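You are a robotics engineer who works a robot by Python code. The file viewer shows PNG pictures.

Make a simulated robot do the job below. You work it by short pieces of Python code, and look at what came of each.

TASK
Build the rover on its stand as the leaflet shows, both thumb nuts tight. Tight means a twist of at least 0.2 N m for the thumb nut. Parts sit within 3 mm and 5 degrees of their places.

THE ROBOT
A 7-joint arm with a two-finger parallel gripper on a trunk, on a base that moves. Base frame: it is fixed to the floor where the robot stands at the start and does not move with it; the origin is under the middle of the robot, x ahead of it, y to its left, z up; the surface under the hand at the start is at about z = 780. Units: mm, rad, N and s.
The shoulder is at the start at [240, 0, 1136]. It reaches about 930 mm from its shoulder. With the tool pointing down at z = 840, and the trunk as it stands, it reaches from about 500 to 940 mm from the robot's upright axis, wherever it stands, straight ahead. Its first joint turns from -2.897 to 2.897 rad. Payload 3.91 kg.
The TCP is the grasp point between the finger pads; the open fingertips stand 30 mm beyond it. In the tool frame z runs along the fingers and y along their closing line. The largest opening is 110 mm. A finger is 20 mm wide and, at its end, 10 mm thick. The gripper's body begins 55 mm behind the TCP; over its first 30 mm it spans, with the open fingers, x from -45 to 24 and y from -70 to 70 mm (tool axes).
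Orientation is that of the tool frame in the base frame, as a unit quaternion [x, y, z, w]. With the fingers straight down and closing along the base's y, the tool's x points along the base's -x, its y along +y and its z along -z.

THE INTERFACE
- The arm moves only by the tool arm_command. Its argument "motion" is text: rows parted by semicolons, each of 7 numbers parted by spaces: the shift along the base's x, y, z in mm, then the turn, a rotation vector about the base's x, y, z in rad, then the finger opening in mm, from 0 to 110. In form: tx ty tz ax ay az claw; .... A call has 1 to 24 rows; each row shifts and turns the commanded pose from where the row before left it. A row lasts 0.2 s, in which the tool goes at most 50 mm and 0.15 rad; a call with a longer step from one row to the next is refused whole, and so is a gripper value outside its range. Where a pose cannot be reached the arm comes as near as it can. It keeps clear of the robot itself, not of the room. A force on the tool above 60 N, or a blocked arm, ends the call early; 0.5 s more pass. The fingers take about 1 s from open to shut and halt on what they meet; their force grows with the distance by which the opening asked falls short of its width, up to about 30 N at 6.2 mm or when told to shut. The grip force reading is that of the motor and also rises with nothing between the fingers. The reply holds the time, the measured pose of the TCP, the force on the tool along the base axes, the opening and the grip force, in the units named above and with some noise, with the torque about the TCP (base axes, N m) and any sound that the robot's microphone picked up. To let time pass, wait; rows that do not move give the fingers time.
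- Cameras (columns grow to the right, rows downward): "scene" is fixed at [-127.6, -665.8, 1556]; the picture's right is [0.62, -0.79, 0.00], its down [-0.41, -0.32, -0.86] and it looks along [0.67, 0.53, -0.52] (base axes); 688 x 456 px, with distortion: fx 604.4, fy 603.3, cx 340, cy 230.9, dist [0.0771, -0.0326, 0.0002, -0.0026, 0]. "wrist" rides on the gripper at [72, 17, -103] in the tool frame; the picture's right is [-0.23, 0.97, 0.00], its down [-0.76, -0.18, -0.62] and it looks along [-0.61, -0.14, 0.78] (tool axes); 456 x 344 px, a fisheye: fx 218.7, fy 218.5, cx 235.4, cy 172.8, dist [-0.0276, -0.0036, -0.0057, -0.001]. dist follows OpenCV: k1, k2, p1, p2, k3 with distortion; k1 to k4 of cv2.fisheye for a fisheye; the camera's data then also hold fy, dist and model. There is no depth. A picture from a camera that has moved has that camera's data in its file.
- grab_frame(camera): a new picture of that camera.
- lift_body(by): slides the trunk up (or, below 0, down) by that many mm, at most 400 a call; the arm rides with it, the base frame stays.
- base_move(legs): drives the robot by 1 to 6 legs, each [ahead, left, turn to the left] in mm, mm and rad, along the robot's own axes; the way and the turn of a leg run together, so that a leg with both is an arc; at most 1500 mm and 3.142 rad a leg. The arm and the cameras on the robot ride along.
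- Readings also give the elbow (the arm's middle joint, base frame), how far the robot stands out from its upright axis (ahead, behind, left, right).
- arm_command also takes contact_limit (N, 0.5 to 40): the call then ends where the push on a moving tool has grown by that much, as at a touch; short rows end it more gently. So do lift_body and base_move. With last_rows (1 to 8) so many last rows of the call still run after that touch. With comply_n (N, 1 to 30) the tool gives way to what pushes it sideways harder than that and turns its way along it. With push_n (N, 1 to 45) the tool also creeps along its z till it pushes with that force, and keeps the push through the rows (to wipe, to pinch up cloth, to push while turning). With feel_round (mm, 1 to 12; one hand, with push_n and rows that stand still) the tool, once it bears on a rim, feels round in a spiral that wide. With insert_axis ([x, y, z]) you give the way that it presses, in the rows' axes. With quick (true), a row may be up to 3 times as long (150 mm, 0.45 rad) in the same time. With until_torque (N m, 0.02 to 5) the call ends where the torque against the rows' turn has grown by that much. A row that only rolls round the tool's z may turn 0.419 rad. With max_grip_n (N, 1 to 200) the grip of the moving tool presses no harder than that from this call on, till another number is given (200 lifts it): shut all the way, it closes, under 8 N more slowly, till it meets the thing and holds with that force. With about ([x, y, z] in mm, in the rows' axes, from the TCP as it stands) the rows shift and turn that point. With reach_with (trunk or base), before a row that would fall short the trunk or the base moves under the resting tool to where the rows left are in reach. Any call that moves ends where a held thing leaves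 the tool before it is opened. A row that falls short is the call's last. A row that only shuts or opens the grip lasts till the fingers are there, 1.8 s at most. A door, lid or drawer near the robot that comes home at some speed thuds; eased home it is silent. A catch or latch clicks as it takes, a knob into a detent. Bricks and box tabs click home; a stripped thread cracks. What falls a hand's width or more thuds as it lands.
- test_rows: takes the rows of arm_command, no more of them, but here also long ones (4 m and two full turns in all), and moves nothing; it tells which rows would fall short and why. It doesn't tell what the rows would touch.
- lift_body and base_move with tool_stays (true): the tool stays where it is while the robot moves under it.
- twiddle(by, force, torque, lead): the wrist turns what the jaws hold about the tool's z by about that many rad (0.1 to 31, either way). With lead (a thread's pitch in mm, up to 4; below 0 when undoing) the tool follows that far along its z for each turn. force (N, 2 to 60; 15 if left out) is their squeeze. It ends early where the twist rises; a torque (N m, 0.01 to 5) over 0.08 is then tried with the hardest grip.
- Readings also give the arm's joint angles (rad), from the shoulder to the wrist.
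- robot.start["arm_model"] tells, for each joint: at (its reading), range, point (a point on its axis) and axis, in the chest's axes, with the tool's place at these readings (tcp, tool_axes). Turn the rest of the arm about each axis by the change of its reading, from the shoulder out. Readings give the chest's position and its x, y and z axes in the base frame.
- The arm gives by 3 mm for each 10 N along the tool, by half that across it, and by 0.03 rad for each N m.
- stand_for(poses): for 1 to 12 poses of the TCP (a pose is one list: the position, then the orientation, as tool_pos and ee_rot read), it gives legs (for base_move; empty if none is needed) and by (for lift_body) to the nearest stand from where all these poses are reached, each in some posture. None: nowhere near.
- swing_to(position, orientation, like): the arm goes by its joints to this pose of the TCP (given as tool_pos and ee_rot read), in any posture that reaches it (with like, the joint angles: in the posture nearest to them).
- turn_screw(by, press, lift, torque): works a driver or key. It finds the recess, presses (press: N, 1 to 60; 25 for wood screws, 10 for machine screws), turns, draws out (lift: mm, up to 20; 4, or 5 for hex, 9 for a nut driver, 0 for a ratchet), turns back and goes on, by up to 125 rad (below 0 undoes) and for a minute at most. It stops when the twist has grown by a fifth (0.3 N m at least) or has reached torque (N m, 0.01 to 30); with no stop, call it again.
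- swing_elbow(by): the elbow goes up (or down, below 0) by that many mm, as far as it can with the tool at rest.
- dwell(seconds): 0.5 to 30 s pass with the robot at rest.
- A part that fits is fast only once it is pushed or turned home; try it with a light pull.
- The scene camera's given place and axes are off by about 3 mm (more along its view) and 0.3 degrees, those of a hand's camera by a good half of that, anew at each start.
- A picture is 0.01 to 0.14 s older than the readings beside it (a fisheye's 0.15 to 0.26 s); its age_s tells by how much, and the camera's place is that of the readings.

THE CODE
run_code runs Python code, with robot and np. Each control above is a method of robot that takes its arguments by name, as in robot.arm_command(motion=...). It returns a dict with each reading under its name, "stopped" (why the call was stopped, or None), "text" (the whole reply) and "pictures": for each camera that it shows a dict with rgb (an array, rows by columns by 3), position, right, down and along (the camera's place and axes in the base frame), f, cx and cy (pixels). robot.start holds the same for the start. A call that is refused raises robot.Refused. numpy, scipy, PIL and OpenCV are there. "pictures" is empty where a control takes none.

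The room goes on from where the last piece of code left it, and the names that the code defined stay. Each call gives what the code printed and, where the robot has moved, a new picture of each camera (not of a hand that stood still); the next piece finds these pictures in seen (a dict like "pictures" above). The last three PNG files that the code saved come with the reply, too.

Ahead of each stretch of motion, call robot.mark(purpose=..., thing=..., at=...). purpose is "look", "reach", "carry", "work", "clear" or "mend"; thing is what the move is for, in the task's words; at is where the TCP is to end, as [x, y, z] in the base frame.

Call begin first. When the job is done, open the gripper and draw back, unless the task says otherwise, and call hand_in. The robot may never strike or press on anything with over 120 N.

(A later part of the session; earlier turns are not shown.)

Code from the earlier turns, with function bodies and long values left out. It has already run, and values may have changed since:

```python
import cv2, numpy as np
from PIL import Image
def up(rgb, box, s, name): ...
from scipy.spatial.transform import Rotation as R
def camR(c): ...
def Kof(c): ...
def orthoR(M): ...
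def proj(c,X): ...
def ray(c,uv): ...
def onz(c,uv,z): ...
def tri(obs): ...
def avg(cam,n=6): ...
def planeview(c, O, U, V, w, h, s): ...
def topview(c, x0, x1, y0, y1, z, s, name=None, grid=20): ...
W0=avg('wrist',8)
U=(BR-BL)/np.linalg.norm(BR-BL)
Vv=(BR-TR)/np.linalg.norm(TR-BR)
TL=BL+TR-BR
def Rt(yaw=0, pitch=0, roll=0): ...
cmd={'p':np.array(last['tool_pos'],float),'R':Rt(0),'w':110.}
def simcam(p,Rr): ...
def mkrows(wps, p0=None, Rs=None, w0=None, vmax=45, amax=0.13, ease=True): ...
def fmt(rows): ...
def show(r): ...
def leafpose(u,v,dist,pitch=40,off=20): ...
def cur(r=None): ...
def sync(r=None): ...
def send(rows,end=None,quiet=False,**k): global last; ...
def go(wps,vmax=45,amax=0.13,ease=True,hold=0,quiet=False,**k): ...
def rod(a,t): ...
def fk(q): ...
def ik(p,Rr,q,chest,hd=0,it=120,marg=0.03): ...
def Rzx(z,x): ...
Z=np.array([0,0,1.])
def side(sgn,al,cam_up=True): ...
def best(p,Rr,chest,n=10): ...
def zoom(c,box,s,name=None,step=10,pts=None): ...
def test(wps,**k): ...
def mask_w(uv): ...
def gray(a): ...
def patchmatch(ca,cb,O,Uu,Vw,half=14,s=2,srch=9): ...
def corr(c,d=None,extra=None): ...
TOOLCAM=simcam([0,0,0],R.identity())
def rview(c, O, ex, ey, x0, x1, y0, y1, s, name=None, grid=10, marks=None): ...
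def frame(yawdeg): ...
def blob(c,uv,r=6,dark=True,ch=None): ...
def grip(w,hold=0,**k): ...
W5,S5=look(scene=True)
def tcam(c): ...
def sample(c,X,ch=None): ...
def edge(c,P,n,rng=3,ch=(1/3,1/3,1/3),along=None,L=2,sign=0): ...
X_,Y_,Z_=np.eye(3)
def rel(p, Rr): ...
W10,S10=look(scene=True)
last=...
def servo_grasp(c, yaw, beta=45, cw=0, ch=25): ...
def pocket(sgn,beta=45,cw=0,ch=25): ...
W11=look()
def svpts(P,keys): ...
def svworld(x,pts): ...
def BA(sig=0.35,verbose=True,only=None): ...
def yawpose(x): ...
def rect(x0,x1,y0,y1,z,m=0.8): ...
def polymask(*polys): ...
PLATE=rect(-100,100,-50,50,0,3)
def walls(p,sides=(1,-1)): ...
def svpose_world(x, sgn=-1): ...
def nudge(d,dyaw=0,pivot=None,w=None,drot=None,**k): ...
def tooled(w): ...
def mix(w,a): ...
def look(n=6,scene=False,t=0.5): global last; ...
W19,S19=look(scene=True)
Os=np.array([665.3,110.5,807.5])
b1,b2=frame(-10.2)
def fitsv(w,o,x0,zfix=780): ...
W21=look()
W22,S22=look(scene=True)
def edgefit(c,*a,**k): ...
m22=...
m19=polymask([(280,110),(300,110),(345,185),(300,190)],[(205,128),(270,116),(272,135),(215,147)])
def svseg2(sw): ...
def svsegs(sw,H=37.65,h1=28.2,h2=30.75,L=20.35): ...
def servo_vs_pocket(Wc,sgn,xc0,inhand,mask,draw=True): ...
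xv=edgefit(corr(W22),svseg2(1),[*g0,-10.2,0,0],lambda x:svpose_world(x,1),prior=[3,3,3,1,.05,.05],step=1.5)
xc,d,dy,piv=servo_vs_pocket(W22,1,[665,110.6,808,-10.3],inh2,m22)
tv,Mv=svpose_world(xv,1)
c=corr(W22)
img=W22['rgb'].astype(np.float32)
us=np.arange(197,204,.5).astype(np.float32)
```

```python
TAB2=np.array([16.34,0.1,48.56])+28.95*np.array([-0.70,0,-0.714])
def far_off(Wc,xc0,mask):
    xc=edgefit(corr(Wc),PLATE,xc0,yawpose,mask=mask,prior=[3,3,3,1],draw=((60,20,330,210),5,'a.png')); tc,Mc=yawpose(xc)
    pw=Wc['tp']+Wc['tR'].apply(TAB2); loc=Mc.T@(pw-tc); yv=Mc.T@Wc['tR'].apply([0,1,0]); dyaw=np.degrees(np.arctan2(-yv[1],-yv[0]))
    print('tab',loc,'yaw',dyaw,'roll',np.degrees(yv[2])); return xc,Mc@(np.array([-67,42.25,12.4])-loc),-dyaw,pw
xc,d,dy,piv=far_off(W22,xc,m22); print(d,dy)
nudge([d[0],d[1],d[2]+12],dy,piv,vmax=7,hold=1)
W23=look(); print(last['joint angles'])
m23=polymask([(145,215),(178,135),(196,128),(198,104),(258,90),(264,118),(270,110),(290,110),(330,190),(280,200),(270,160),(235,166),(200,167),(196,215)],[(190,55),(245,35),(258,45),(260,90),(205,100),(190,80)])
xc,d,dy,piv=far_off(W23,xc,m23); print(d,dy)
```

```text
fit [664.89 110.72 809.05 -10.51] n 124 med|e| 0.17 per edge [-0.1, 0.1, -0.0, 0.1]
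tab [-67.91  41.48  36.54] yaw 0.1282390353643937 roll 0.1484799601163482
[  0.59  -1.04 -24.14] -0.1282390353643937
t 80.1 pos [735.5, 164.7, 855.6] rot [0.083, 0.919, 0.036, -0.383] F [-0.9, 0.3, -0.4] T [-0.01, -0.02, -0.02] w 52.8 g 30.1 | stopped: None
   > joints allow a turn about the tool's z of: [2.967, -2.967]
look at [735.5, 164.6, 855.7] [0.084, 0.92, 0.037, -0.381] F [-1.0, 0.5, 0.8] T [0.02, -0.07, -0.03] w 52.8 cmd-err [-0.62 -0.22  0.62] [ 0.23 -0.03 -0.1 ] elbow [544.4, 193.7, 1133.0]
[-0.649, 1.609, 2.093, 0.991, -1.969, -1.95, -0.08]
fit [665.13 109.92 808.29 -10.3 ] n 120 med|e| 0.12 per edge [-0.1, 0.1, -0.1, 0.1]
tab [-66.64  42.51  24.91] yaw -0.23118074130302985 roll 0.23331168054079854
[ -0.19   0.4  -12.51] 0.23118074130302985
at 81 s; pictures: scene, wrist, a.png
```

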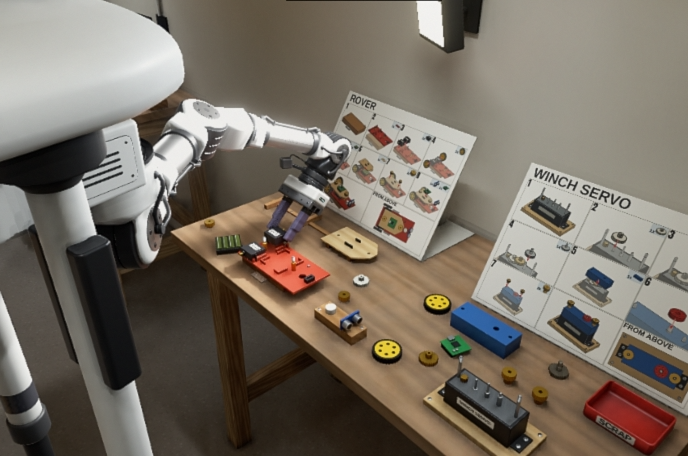

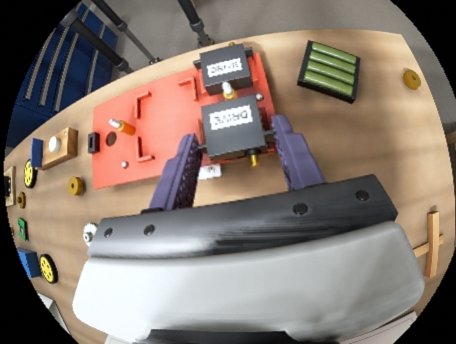

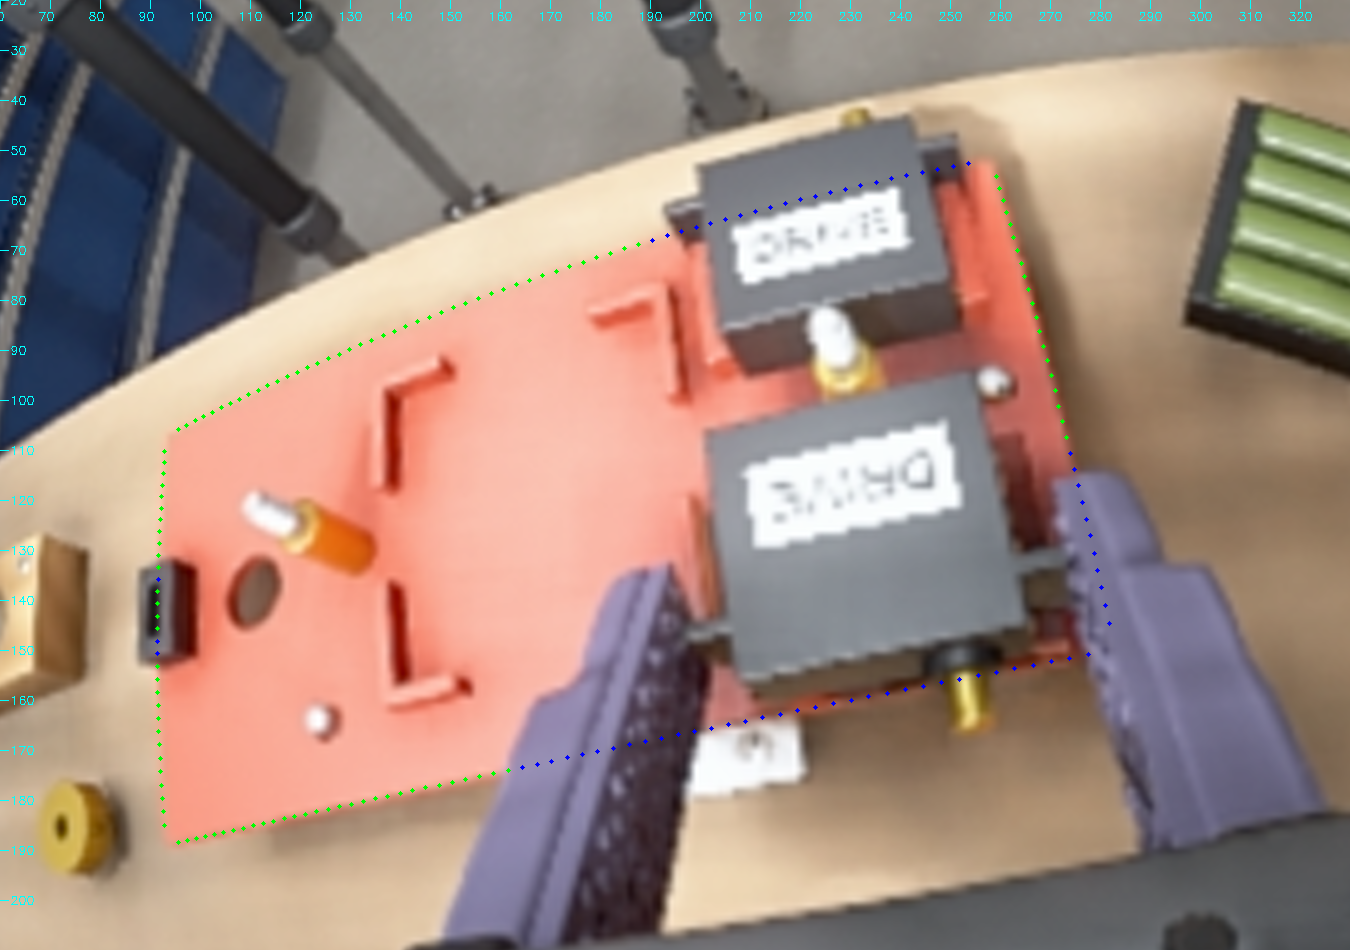

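```python
nudge([d[0],d[1],-1.2],0.1,piv,quiet=True)
nudge([0,0,d[2]-2],vmax=1.5,ease=False,contact_limit=8)
W24=look()
xc,d,dy,piv=far_off(W24,xc,m23); print(d,dy)
```

```text
t 83.5 pos [734.9, 164.6, 840.5] rot [0.084, 0.919, 0.037, -0.383] F [-1.7, 1.8, 0.3] T [-0.04, 0.09, -0.09] w 52.8 g 30.0 | stopped: None
   > joints allow a turn about the tool's z of: [2.967, -2.967]
look at [734.9, 164.6, 840.4] [0.084, 0.919, 0.037, -0.383] F [-2.6, 1.8, 0.4] T [0.01, 0.07, -0.11] w 52.8 cmd-err [-1.03 -0.65  1.04] [ 0.25  0.23 -0.2 ] elbow [546.1, 187.2, 1122.2]
fit [665.13 109.93 808.01 -10.71] n 130 med|e| 0.10 per edge [-0.0, 0.1, -0.0, 0.1]
tab [-66.81  41.34   9.97] yaw 0.1744790307303875 roll 0.2098853573180359
[0.92 0.01 2.43] -0.1744790307303875
at 84 s; pictures: scene, wrist, a.png
```

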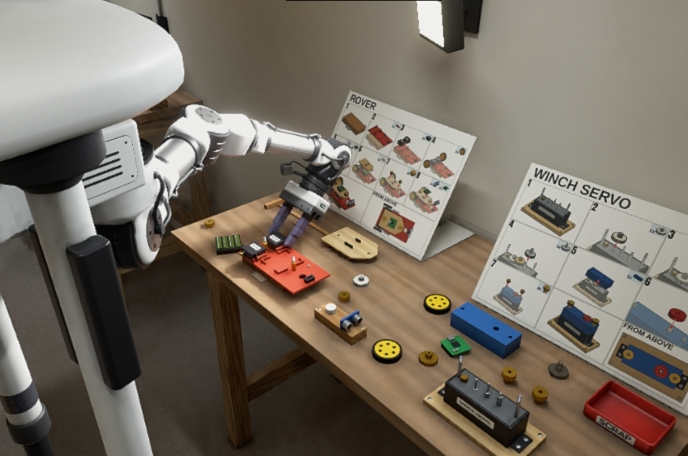

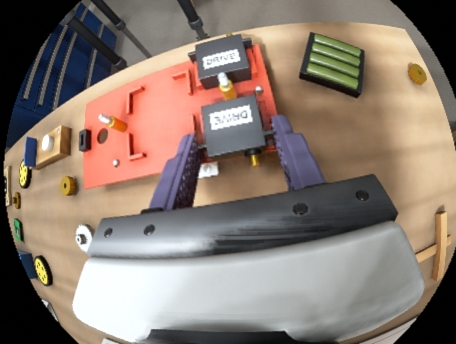

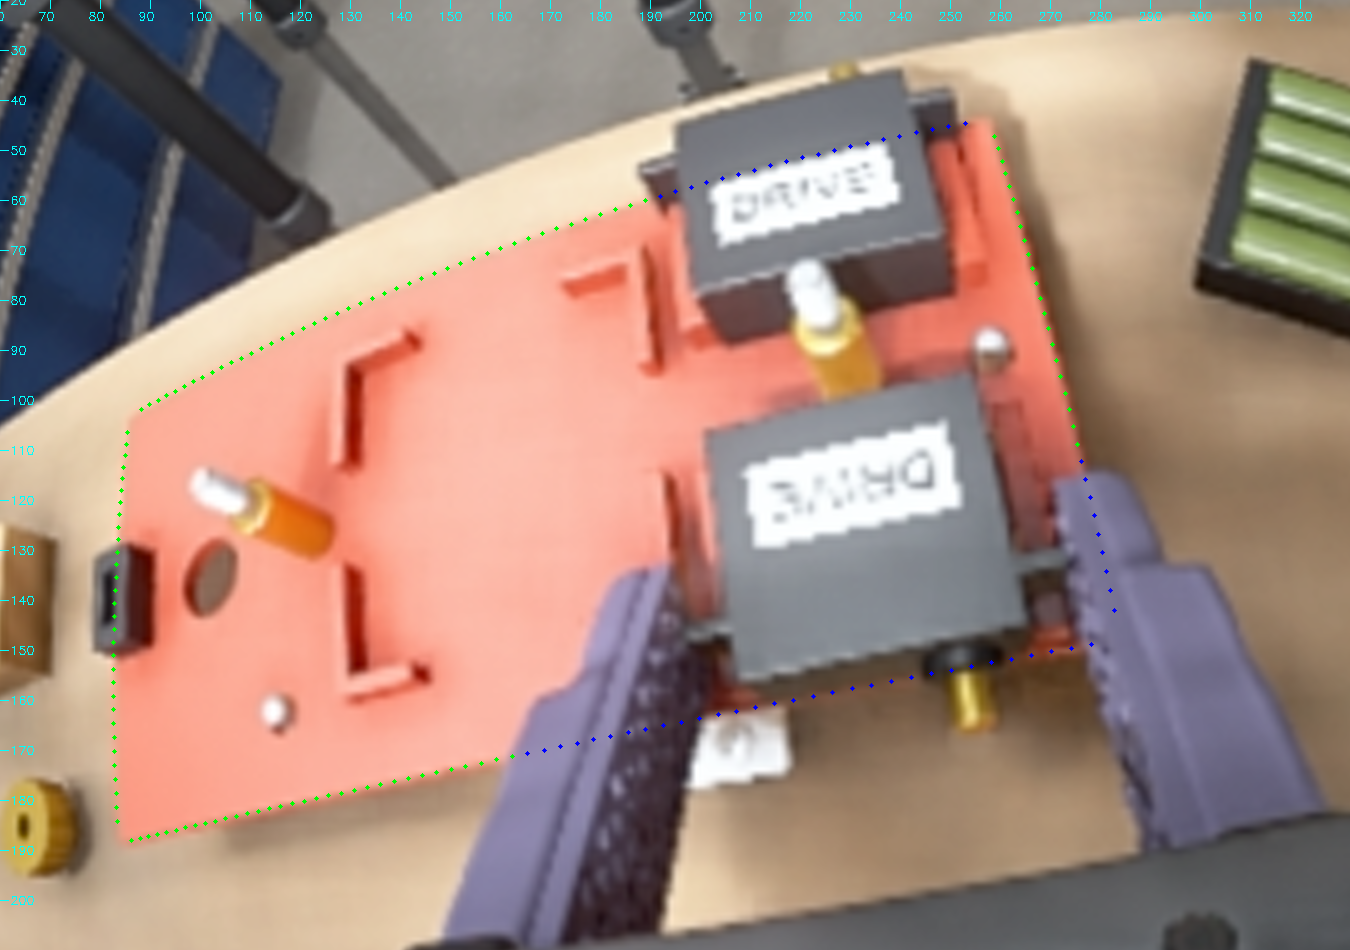

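```python
nudge([-0.4,0.3,-2.5],vmax=1.2,ease=False,hold=2)
W25=look()
xc,d,dy,piv=far_off(W25,xc,m23); print(d,dy)
```

```text
t 85.1 pos [735.6, 164.7, 840.1] rot [0.084, 0.919, 0.036, -0.384] F [0.5, 0.2, 4.4] T [-0.03, 0.14, -0.03] w 52.8 g 30.2 | stopped: None
   > mean force: [-0.51, 0.7, 4.69]
   > joints allow a turn about the tool's z of: [2.967, -2.967]
look at [735.6, 164.7, 840.1] [0.084, 0.919, 0.036, -0.384] F [-0.9, 0.5, 4.3] T [-0.04, 0.13, 0.0] w 52.8 cmd-err [ 0.07 -0.85  3.24] [ 0.16  0.34 -0.16] elbow [550.7, 190.6, 1119.4]
fit [665.82 109.93 808.56 -10.79] n 130 med|e| 0.10 per edge [-0.0, 0.1, -0.0, 0.1]
tab [-66.91  41.2    9.15] yaw 0.30798068516181726 roll 0.09484681239988871
[ 1.05 -0.11  3.25] -0.30798068516181726
at 86 s; pictures: scene, wrist, a.png
```

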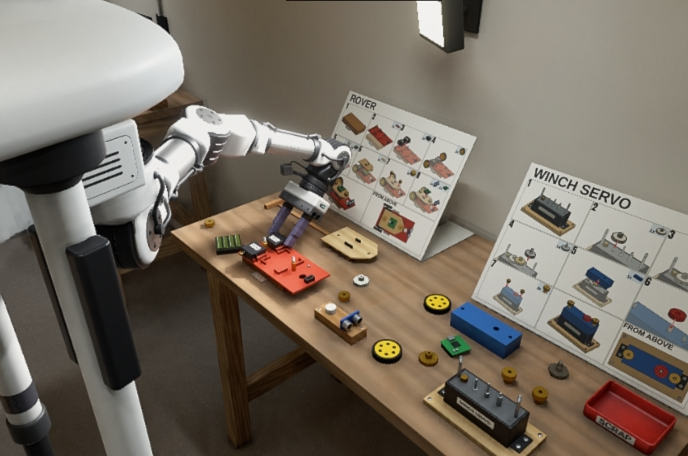

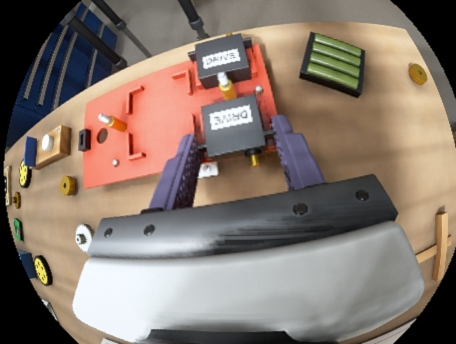

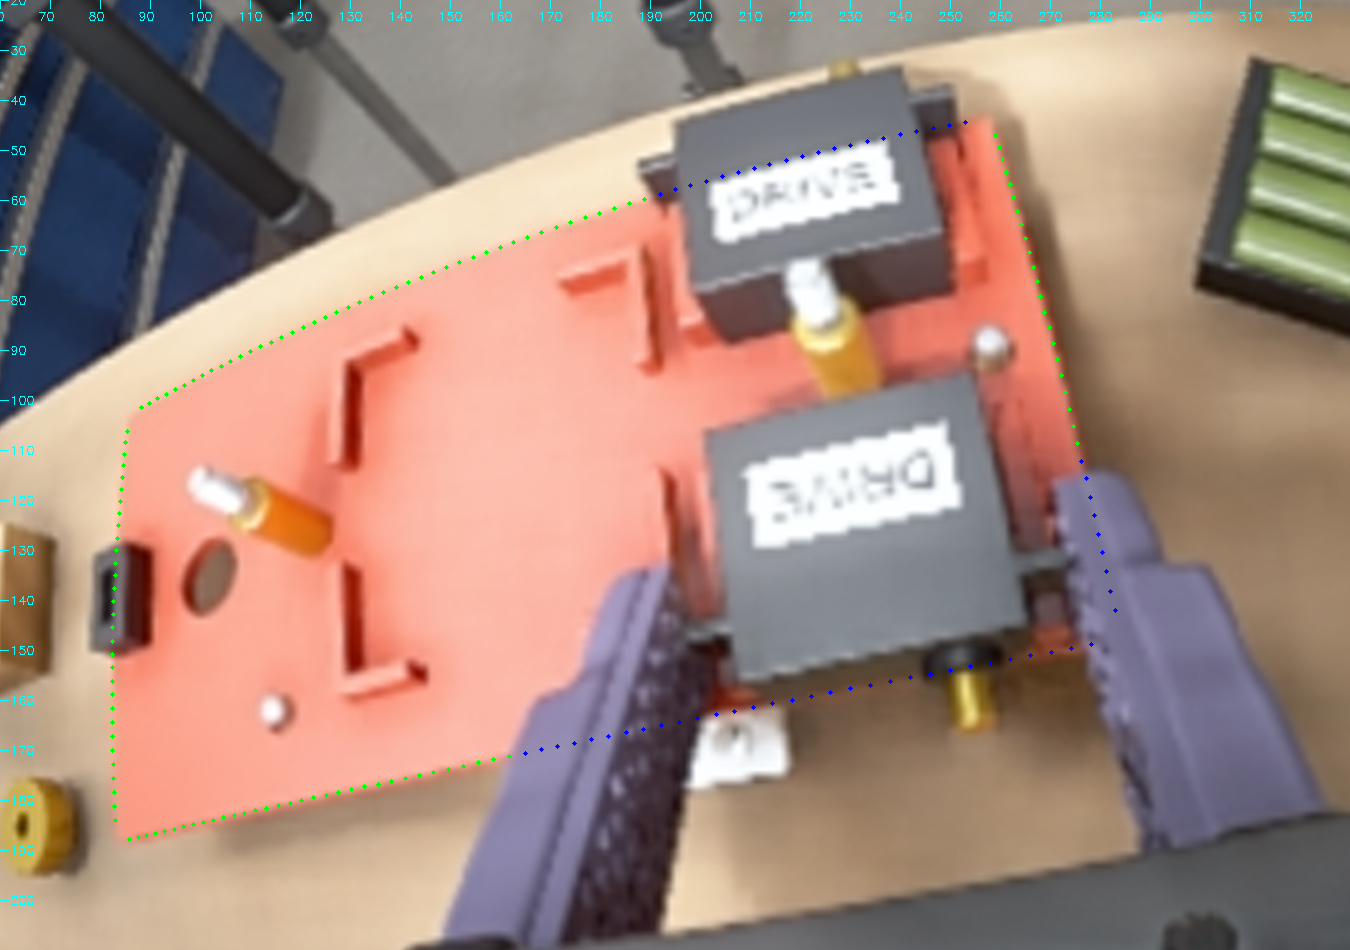

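```python
robot.mark(purpose='clear',thing='servo',at=[752,161,885])
go([(cmd['p']+[0,0,1.5],None,63)],hold=1,quiet=True)
zt=cmd['R'].apply([0,0,1])
go([(cmd['p']-zt*20+[0,0,28],Rt(-10.2,-38),70)],vmax=20)
W26,S26=look(scene=True)
zoom(W26,(180,0,300,150),8,'a.png',10);
zoom(S26,(225,215,315,285),13,'b.png',10);
zoom(W25,(180,25,275,110),12,'c.png',10);
```

```text
t 87.7 pos [751.8, 162.6, 883.2] rot [0.082, 0.942, 0.03, -0.325] F [0.0, -0.3, 0.1] T [0.0, 0.03, 0.01] w 70.0 g 0.0 | stopped: None
   > joints allow a turn about the tool's z of: [3.142, -2.967]
look at [751.6, 162.5, 883.4] [0.082, 0.941, 0.031, -0.326] F [-0.3, 0.5, -0.6] T [-0.05, -0.01, -0.02] w 70.0 cmd-err [ 2.16 -0.51  2.9 ] [0.32 0.19 0.14] elbow [537.8, 206.3, 1155.9]
at 88 s; pictures: scene, wrist, a.png, b.png, c.png
```

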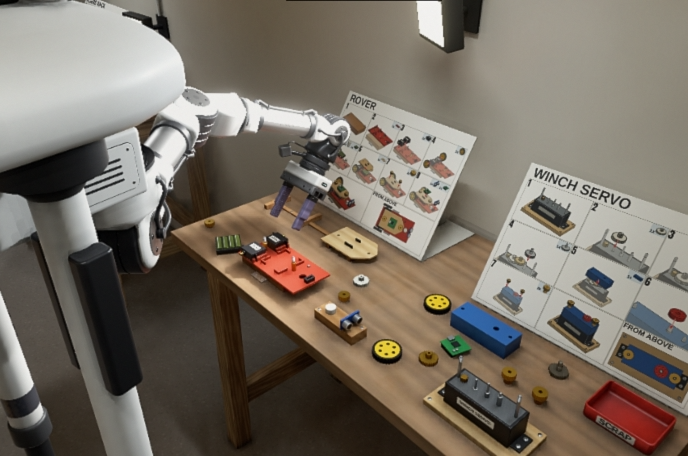

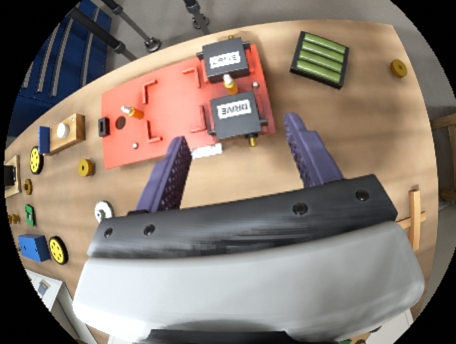

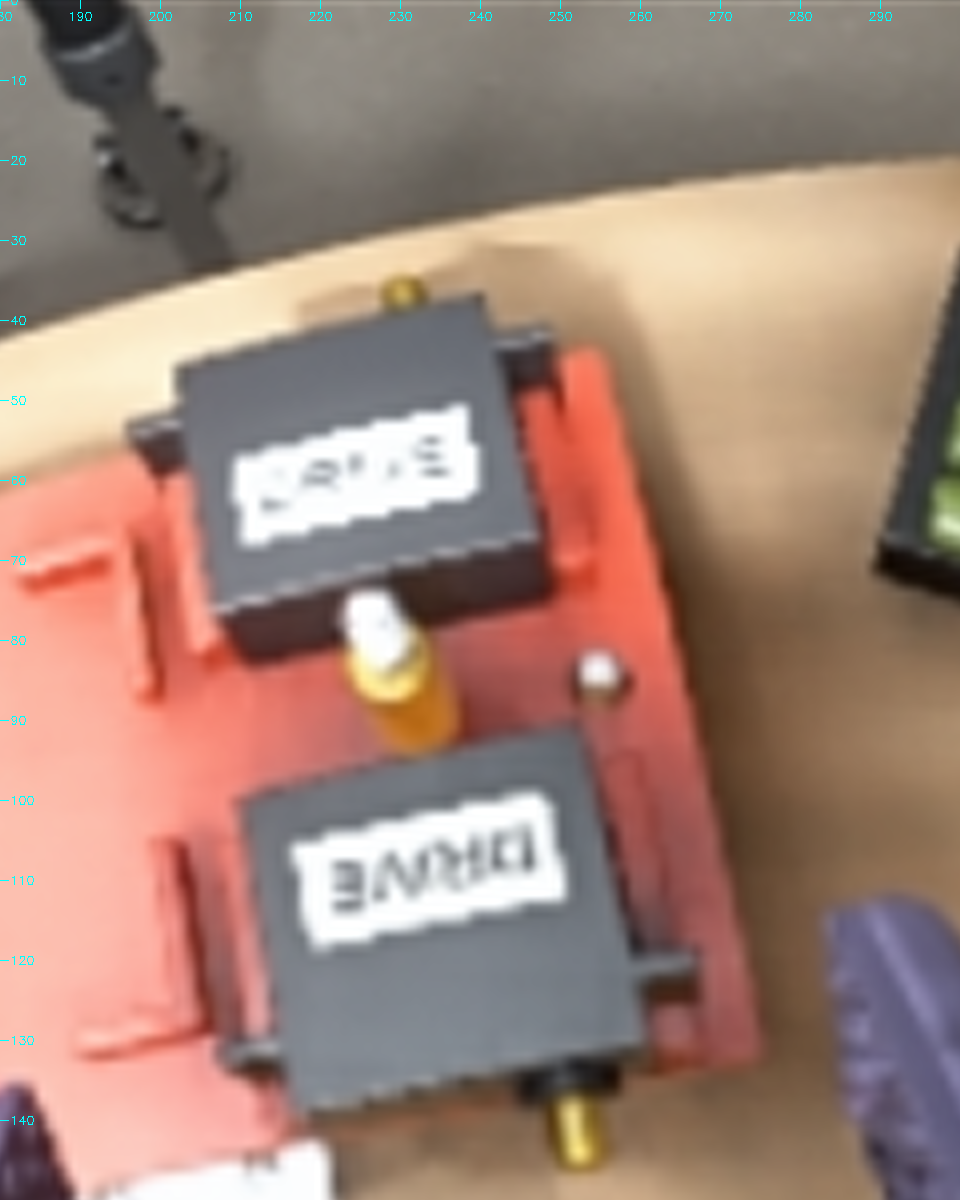

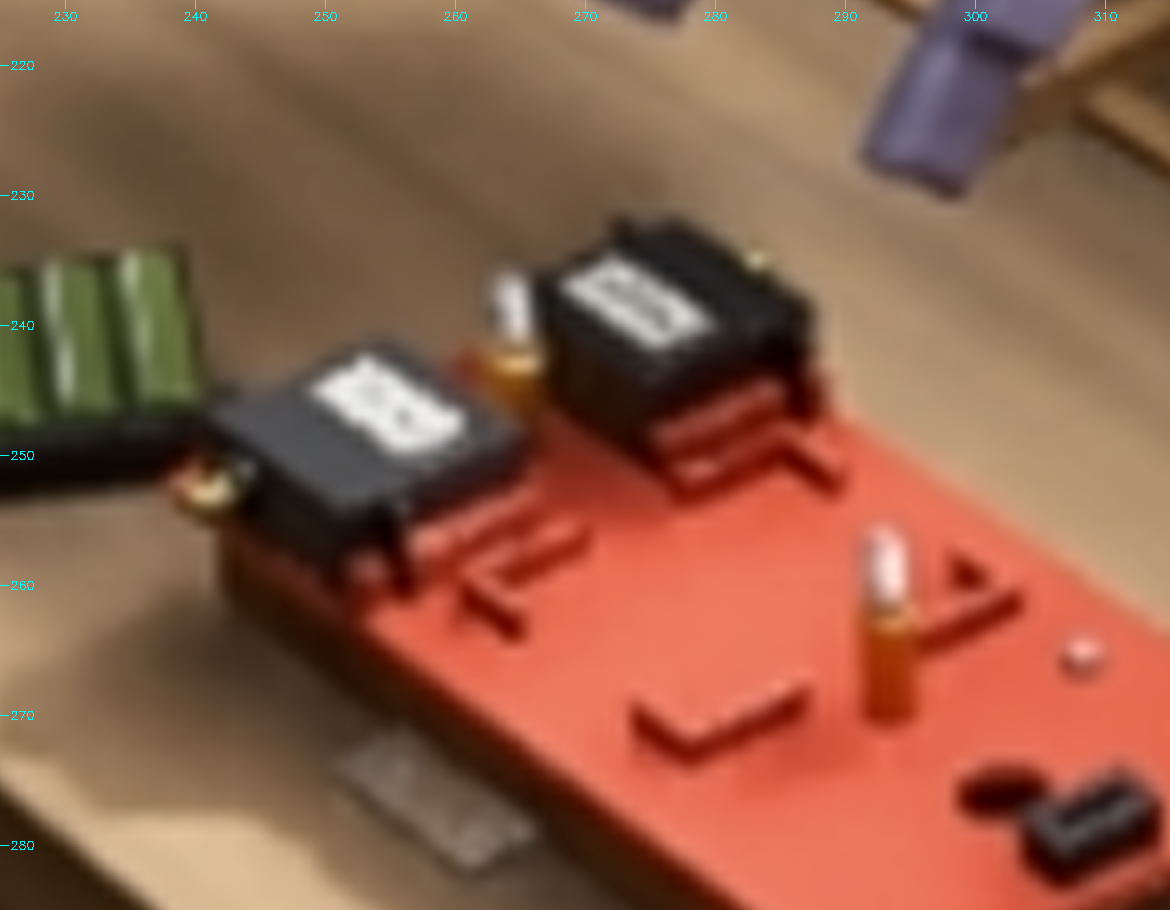

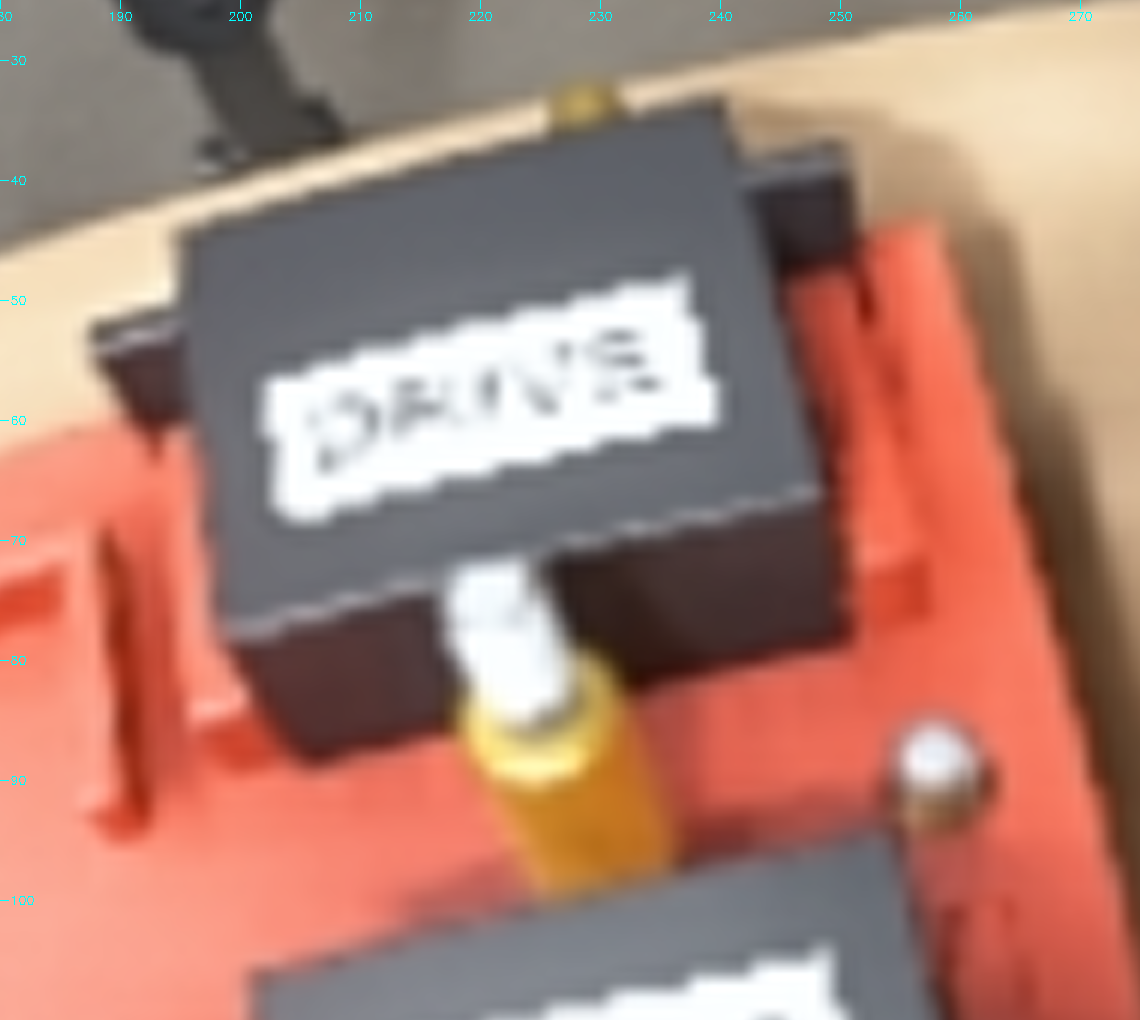

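```python
def inch(w,mask,x0=[665.2,110.3,808,-10.3],segs=None,prior=None):
    c=corr(w); xc=edgefit(c,segs or PLATE,x0,yawpose,mask=mask,verbose=False,prior=prior); t,M=yawpose(xc); o=dict(c)
    o['position']=M.T@(c['position']-t)
    for k in ('right','down','along'): o[k]=M.T@c[k]
    o['xc']=xc; return o
m26=polymask([(140,215),(172,135),(190,135),(195,160),(180,215)],[(193,50),(240,33),(252,42),(250,75),(205,85)],[(205,128),(268,116),(265,140),(215,145)])
C26=inch(W26,m26); C19=inch(W19,m19); CS=inch(S26,lambda uv:(uv[:,0]>290)|(uv[:,1]>263),segs=[PLATE[0],PLATE[1],PLATE[3]],prior=[3,3,.3,1]); print(C26['xc'],C19['xc'],CS['xc'])
nl26=[(208.7,56.6),(238.6,50.2),(240,62),(210.3,68.6)]; fl26=[(216.3,105.4),(248.7,98.7),(251,112.2),(219,118.9)]; nl19=[(250.5,111.7),(218.8,118.5),(216.5,106),(248.3,99)]
for a,b in zip(nl26,nl19): print(tri([(C26,a),(C19,b)]))
print(onz(C26,nl26,20.2),'\n',onz(C26,fl26,20.2))
print('near',tri([(C26,np.mean(nl26,0)),(CS,(255,246.3))]),'far',tri([(C26,np.mean(fl26,0)),(CS,(273.9,238.4))]))
C25=inch(W25,m23); print('near inner bottom corners on plate',onz(C25,[(205.7,89.3),(251.2,78.2)],0),'top',onz(C25,[(198.8,78.2),(248.7,65.7),(194.6,44.3),(240.3,33)],20))
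```

```text
[666.71 109.59 808.18 -10.79] [664.91 110.4  807.43 -10.14] [664.61 109.58 807.99 -10.59]
(array([-52.56, -32.72,  21.54]), [0.1, 0.1])
(array([-81.3 , -32.59,  20.89]), [0.47, 0.47])
(array([-81.  , -19.56,  20.13]), [0.35, 0.35])
(array([-52.15, -19.53,  20.07]), [0.0, 0.0])
[[-52.42 -33.58  20.2 ]
 [-81.75 -33.14  20.2 ]
 [-80.65 -19.43  20.2 ]
 [-52.17 -19.45  20.2 ]] 
 [[-52.33  19.12  20.2 ]
 [-81.59  19.08  20.2 ]
 [-81.28  31.74  20.2 ]
 [-52.78  32.04  20.2 ]]
near (array([-66.95, -25.55,  21.12]), [0.04, 0.04]) far (array([-67.14,  25.85,  20.75]), [0.0, 0.0])
near inner bottom corners on plate [[-47.55 -12.18   0.  ]
 [-86.63 -13.1    0.  ]] top [[-47.91 -11.79  20.  ]
 [-86.68 -12.61  20.  ]
 [-47.12 -49.07  20.  ]
 [-86.52 -49.1   20.  ]]
at 88 s; pictures: none, as the robot has not moved
```

```python
ims=[planeview(corr(tooled(w)),TL+U*235+Vv*210,U,Vv,150,88,5) for w in (W5,W21,W10)]+[planeview(corr(S26),TL+U*235+Vv*210,U,Vv,150,88,5)]
Image.fromarray(np.vstack([np.hstack(ims[:2]),np.hstack(ims[2:])])).save('a.png')
Image.fromarray(np.vstack([zoom(W21,(65,100,155,160),11,None,10),zoom(W11,(80,92,170,150),11,None,10)])).save('b.png')
zoom(S26,(360,280,480,375),10,'c.png',10);
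```

```text
at 88 s; pictures: a.png, b.png, c.png
```

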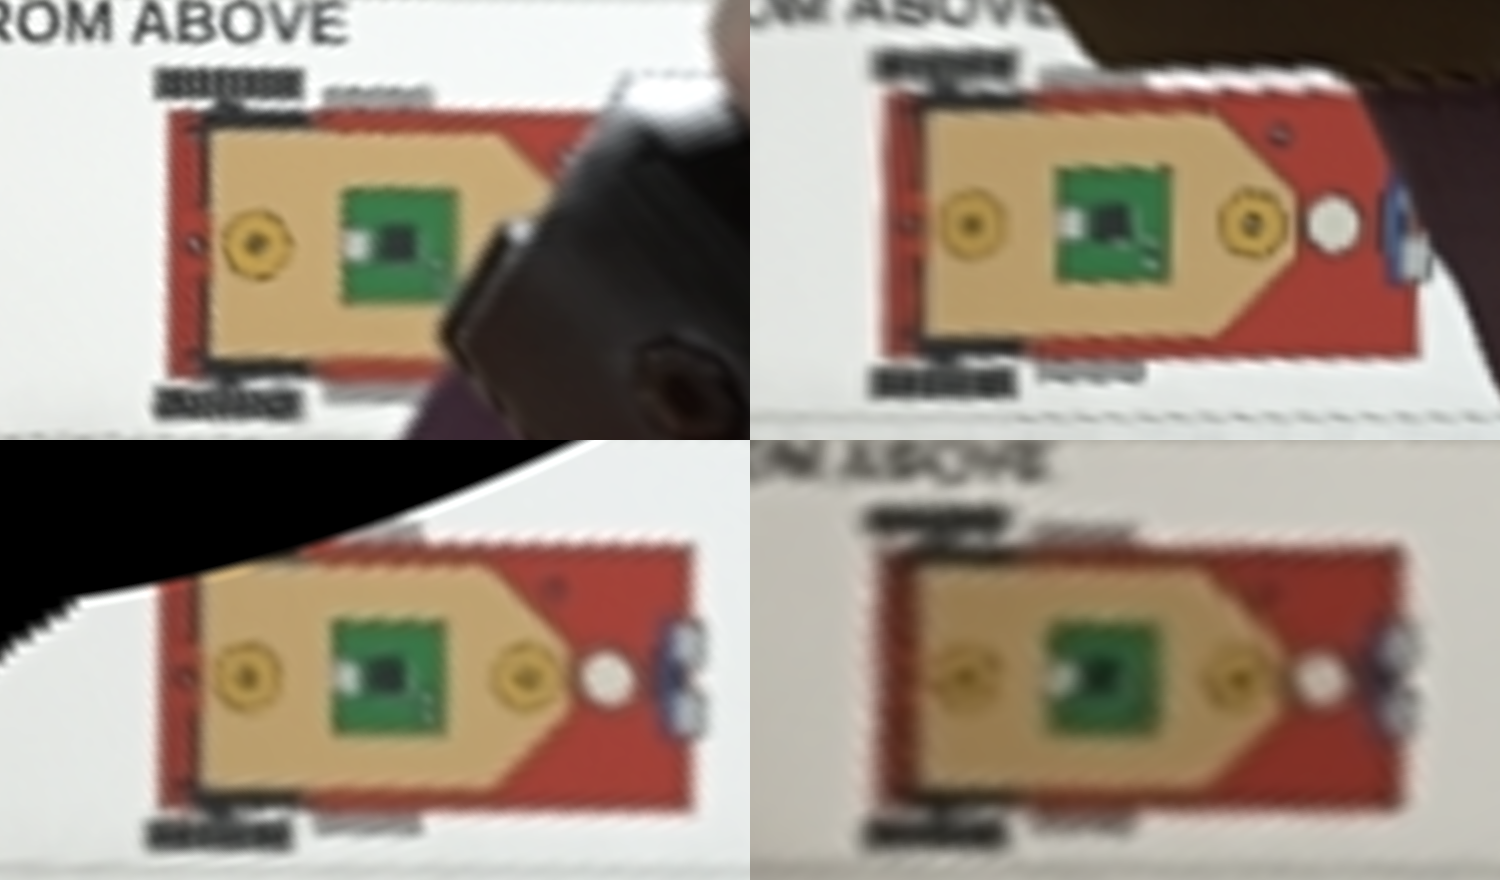

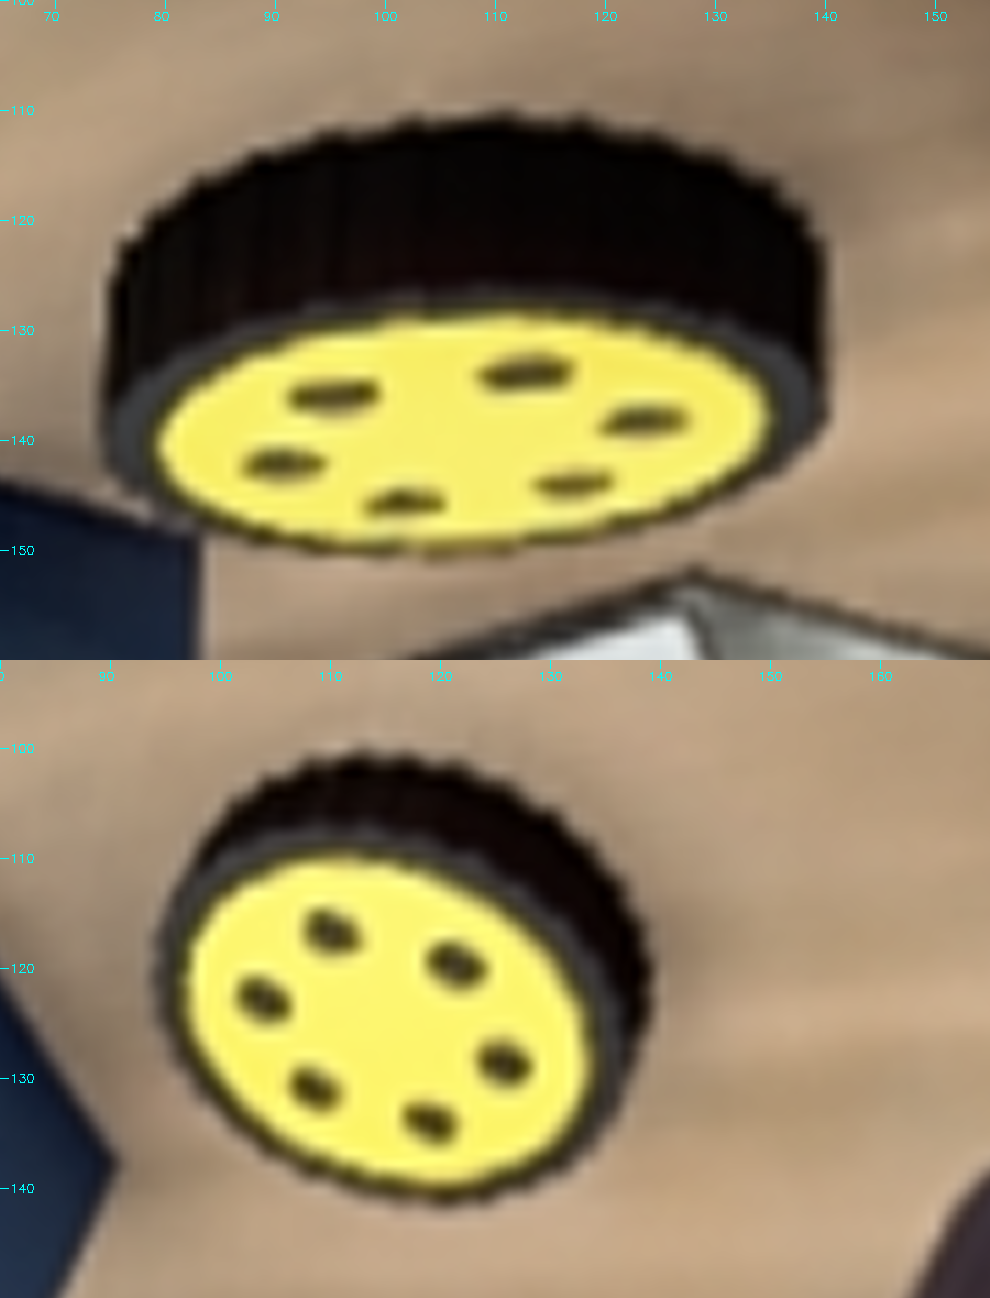

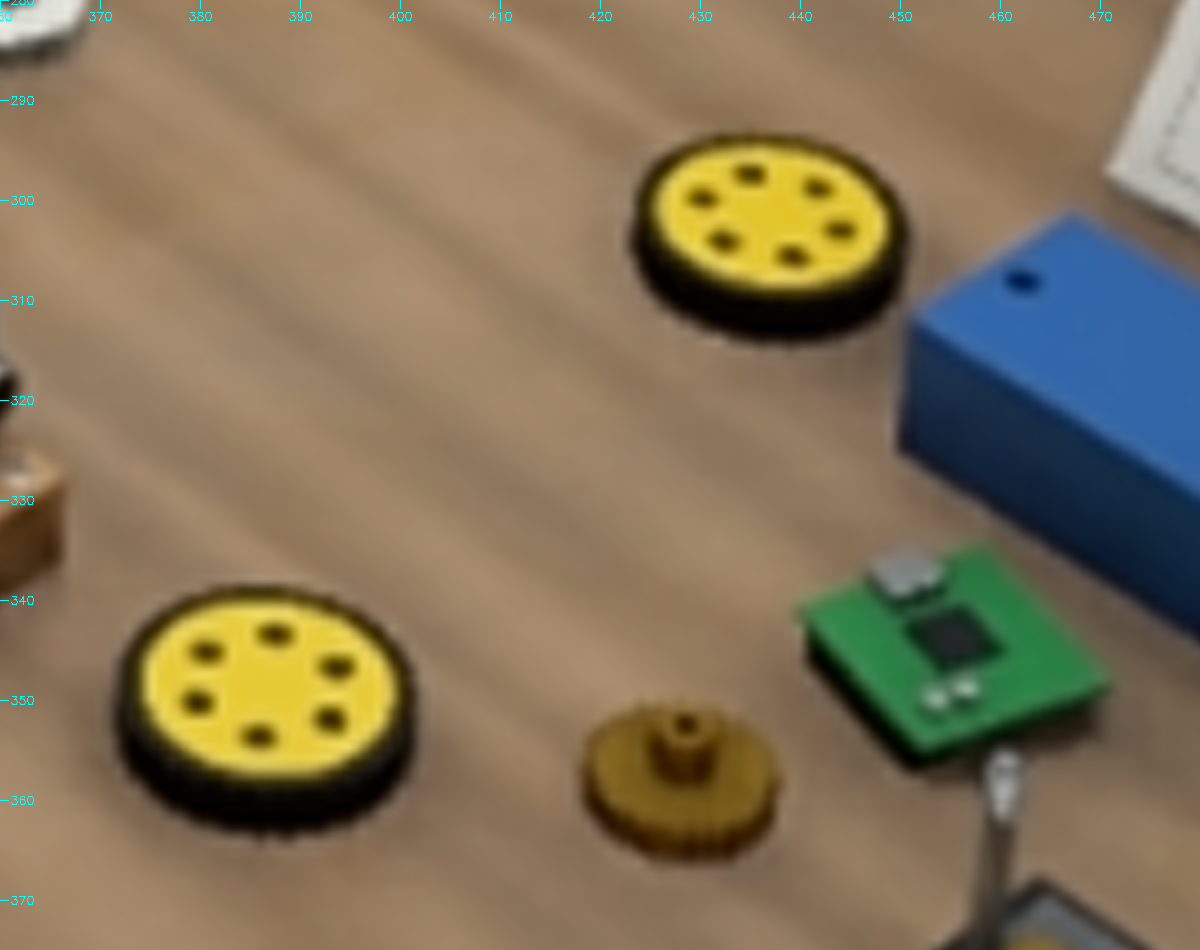

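```python
print(last['time'],last['tool_pos'],last['ee_rot'],last['width'],cmd['p'],last['joint angles'])
def holes(c,guess,r=2.5): return np.array([blob(c,g,r) for g in guess])
hS1=holes(S26,[(435,297.4),(441.7,298.8),(444,303),(439.2,305.6),(432.3,304.1),(430.2,299.8)],2.2)
hS2=holes(S26,[(387.5,343.3),(393.7,346.7),(393,352),(385.8,353.6),(379.7,350.2),(380.7,345.2)],2.4)
h11=holes(W11,[(110,116.6),(121.4,119.6),(125.7,128.6),(119,134),(108.6,131),(103.8,122.9)],4)
h21=np.array([(95.3,135.9),(112.8,133.9),(123.5,138.2),(117.2,144),(101.7,145.6),(90.9,142.1)])
for z in (790,792,794):
    print(z,onz(corr(S26),hS1,z).mean(0),onz(corr(tooled(W11)),h11,z).mean(0),onz(corr(W21),h21,z).mean(0),'| wheel 2',onz(corr(S26),hS2,z).mean(0),onz(corr(W0),[(278.3,84)],z))
P_=onz(corr(tooled(W11)),h11,792); print('hole circle',np.linalg.norm(P_-P_.mean(0),axis=1))
c=corr(W21); P_=onz(c,[(107,126.3),(107,150.8),(74,138.5),(140.5,136.5)],792); print(P_,np.linalg.norm(P_-onz(c,h21,792).mean(0),axis=1))
print('blue box',onz(corr(S26),[(450,325)],780),tri([(corr(S26),(451,311.5)),(corr(tooled(W11)),(75.3,111.5))]))
print('board',onz(corr(S26),[(439.6,341),(457.8,334.4),(471,348.3),(452,355.3)],788),'gear',onz(corr(S26),[(428,358)],785))
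topview(corr(S26),500,900,-420,-40,785,3,'a.png',20);
```

```text
88.2 [751.6, 162.5, 883.4] [0.082, 0.941, 0.031, -0.326] 70.0 [749.44 163.01 880.5 ] [-0.689, 1.695, 2.053, 1.068, -1.997, -1.885, -0.108]
790 [ 774.66 -214.66  790.  ] [ 773.76 -216.65  790.  ] [ 776.26 -219.18  790.  ] | wheel 2 [ 594.3  -213.44  790.  ] [[ 591.11 -213.57  790.  ]]
792 [ 772.3  -215.84  792.  ] [ 772.37 -214.83  792.  ] [ 772.83 -214.67  792.  ] | wheel 2 [ 592.41 -214.62  792.  ] [[ 590.49 -213.84  792.  ]]
794 [ 769.93 -217.03  794.  ] [ 770.98 -213.01  794.  ] [ 769.4  -210.17  794.  ] | wheel 2 [ 590.51 -215.81  794.  ] [[ 589.88 -214.11  794.  ]]
hole circle [13.97 14.01 14.04 14.02 13.82 13.85]
[[ 756.22 -192.9   792.  ]
 [ 790.15 -237.31  792.  ]
 [ 746.94 -224.91  792.  ]
 [ 790.88 -193.63  792.  ]] [27.39 28.5  27.84 27.73]
blue box [[ 736.69 -266.55  780.  ]] (array([ 741.12, -256.61,  795.87]), [10.58, 10.58])
board [[ 674.79 -278.18  788.  ]
 [ 712.64 -295.79  788.  ]
 [ 693.36 -333.43  788.  ]
 [ 655.02 -315.23  788.  ]] gear [[ 624.69 -283.29  785.  ]]
at 88 s; pictures: a.png
```

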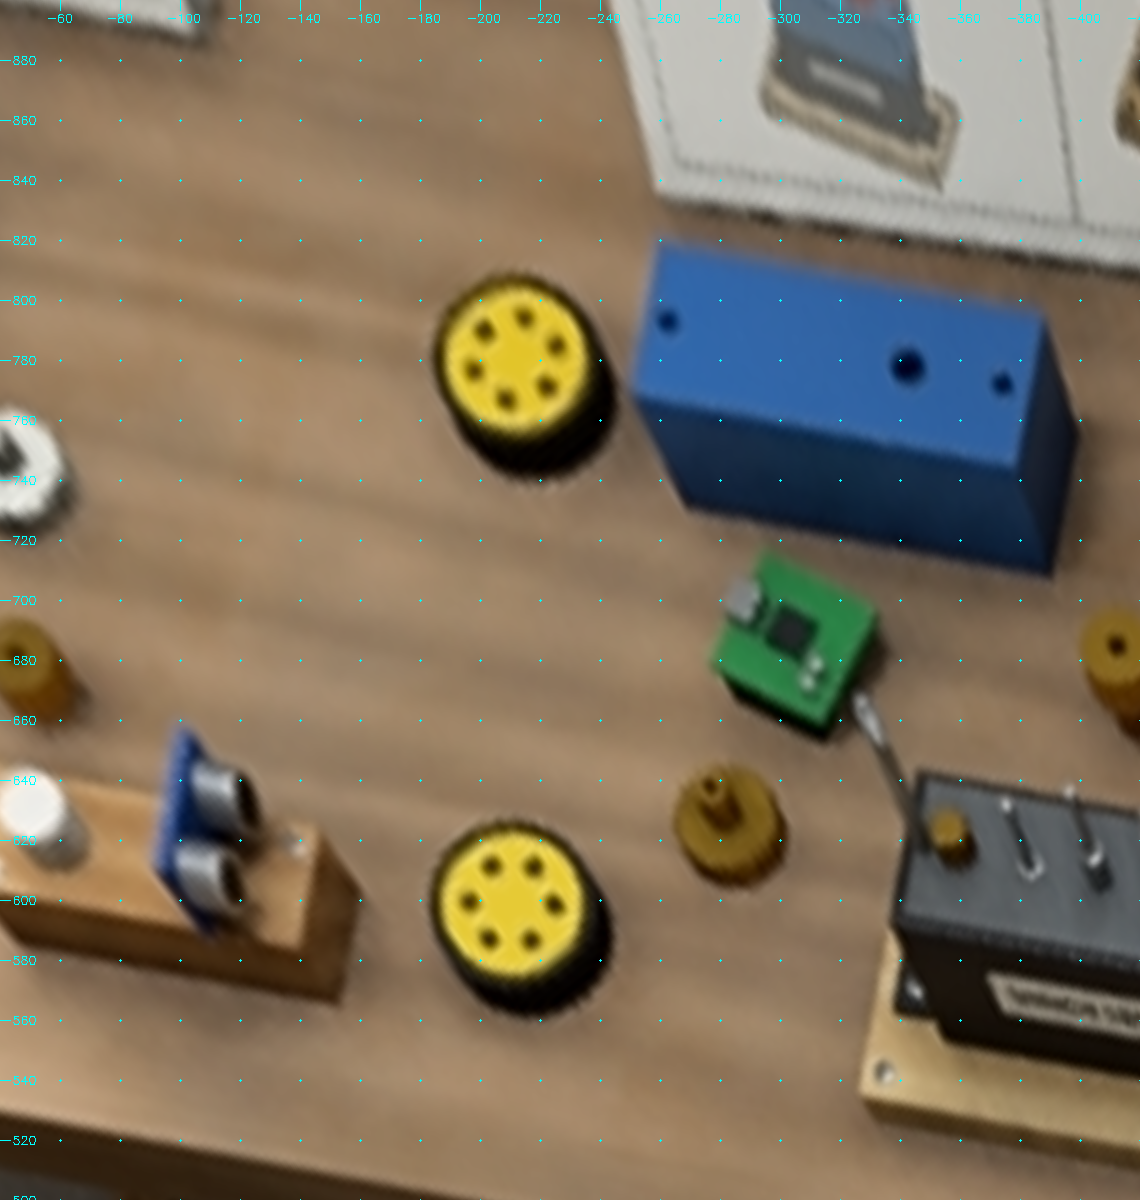

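```python
def onplane(c,uv,P,n):
    r=ray(c,uv); t=((np.array(P,float)-c['position'])@n)/(r@n); return c['position']+r*t[:,None]
print('finger side',onplane(corr(TOOLCAM),[(310.6,109.3),(320,108),(337,125),(345,126),(378,172)],[10,0,0],X_))
print('box',onz(corr(W21),[(83.2,149)],780),onz(corr(tooled(W11)),[(90.5,137.5),(75,111)],780))
def wheel_grasp(c,yaw,beta=45,u=6.5,clr=2.0):
    Rr=Rt(yaw,beta); f=np.array([np.cos(np.radians(yaw)),np.sin(np.radians(yaw)),0])
    tip=np.r_[c[:2],780]+f*u+Z*(clr+10*np.sin(np.radians(beta)))
    return tip-Rr.apply([0,0,30]),Rr
def wheel_mount(sgn,gap=0,beta=45,u=6.5,clr=2.0):
    tip=Os-77*b1+sgn*(54.3+gap+clr+10*np.sin(np.radians(beta)))*b2+Z*(10-u)
    Rr=Rt(yc if sgn>0 else yc+180,-(90-beta)); return tip-Rr.apply([0,0,30]),Rr
yc=-10.5; b1,b2=frame(yc); Os=np.array([665.3,110,807.9])
wA=np.array([772.5,-215,792]); wB=np.array([591.5,-214.3,792])
pg,Rg=wheel_grasp(wA,-7); pm,Rm=wheel_mount(1); pm2,_=wheel_mount(1,18); print(pg,pm)
test([([760,0,915],Rt(-9,-10),70),([745,-205,880],Rt(-7,22),68),(pg+[-12,0,30],Rg,64),(pg,Rg,64),(pg+[0,0,60],Rg,50),([775,-50,905],Rt(-9,10),50),([785,100,890],Rt(yc,-35),50),(pm2+[0,0,25],Rm,50),(pm2,Rm,50),(pm,Rm,50),(pm-6*b2,Rm,50)])
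pgB,RgB=wheel_grasp(wB,-10); pn,Rn=wheel_mount(-1); pn2,_=wheel_mount(-1,18); print(pgB,pn)
test([([700,0,915],Rt(-9,-10),70),([590,-205,880],Rt(-10,22),68),(pgB+[-12,0,30],RgB,64),(pgB,RgB,64),(pgB+[0,0,70],RgB,50),([590,0,905],RgB*R.from_rotvec([0,0,np.pi/2]),50),(pn2+[0,0,25],Rn,50),(pn2,Rn,50),(pn,Rn,50)])
```

```text
finger side [[ 10.    55.58  29.27]
 [ 10.    62.58  29.15]
 [ 10.    64.23   2.28]
 [ 10.    68.53  -0.25]
 [ 10.    67.06 -43.06]]
box [[ 786.3  -276.24  780.  ]] [[ 784.19 -274.32  780.  ]
 [ 737.01 -263.32  780.  ]]
[ 757.9  -213.21  810.28] [762.5  170.3  832.61]
every row is in reach
[ 577.01 -211.75  810.28] [596.16 201.12 832.61]
would fall short: row 6, 7, 8, 9 (row 6: joint 4 at its end (1 is at the shoulder); short by 188.0 mm and 1.379 rad; another posture of the arm reaches the last pose; with reach_with the robot looks for a place from which the rows are in reach)
at 88 s; pictures: scene, wrist
```

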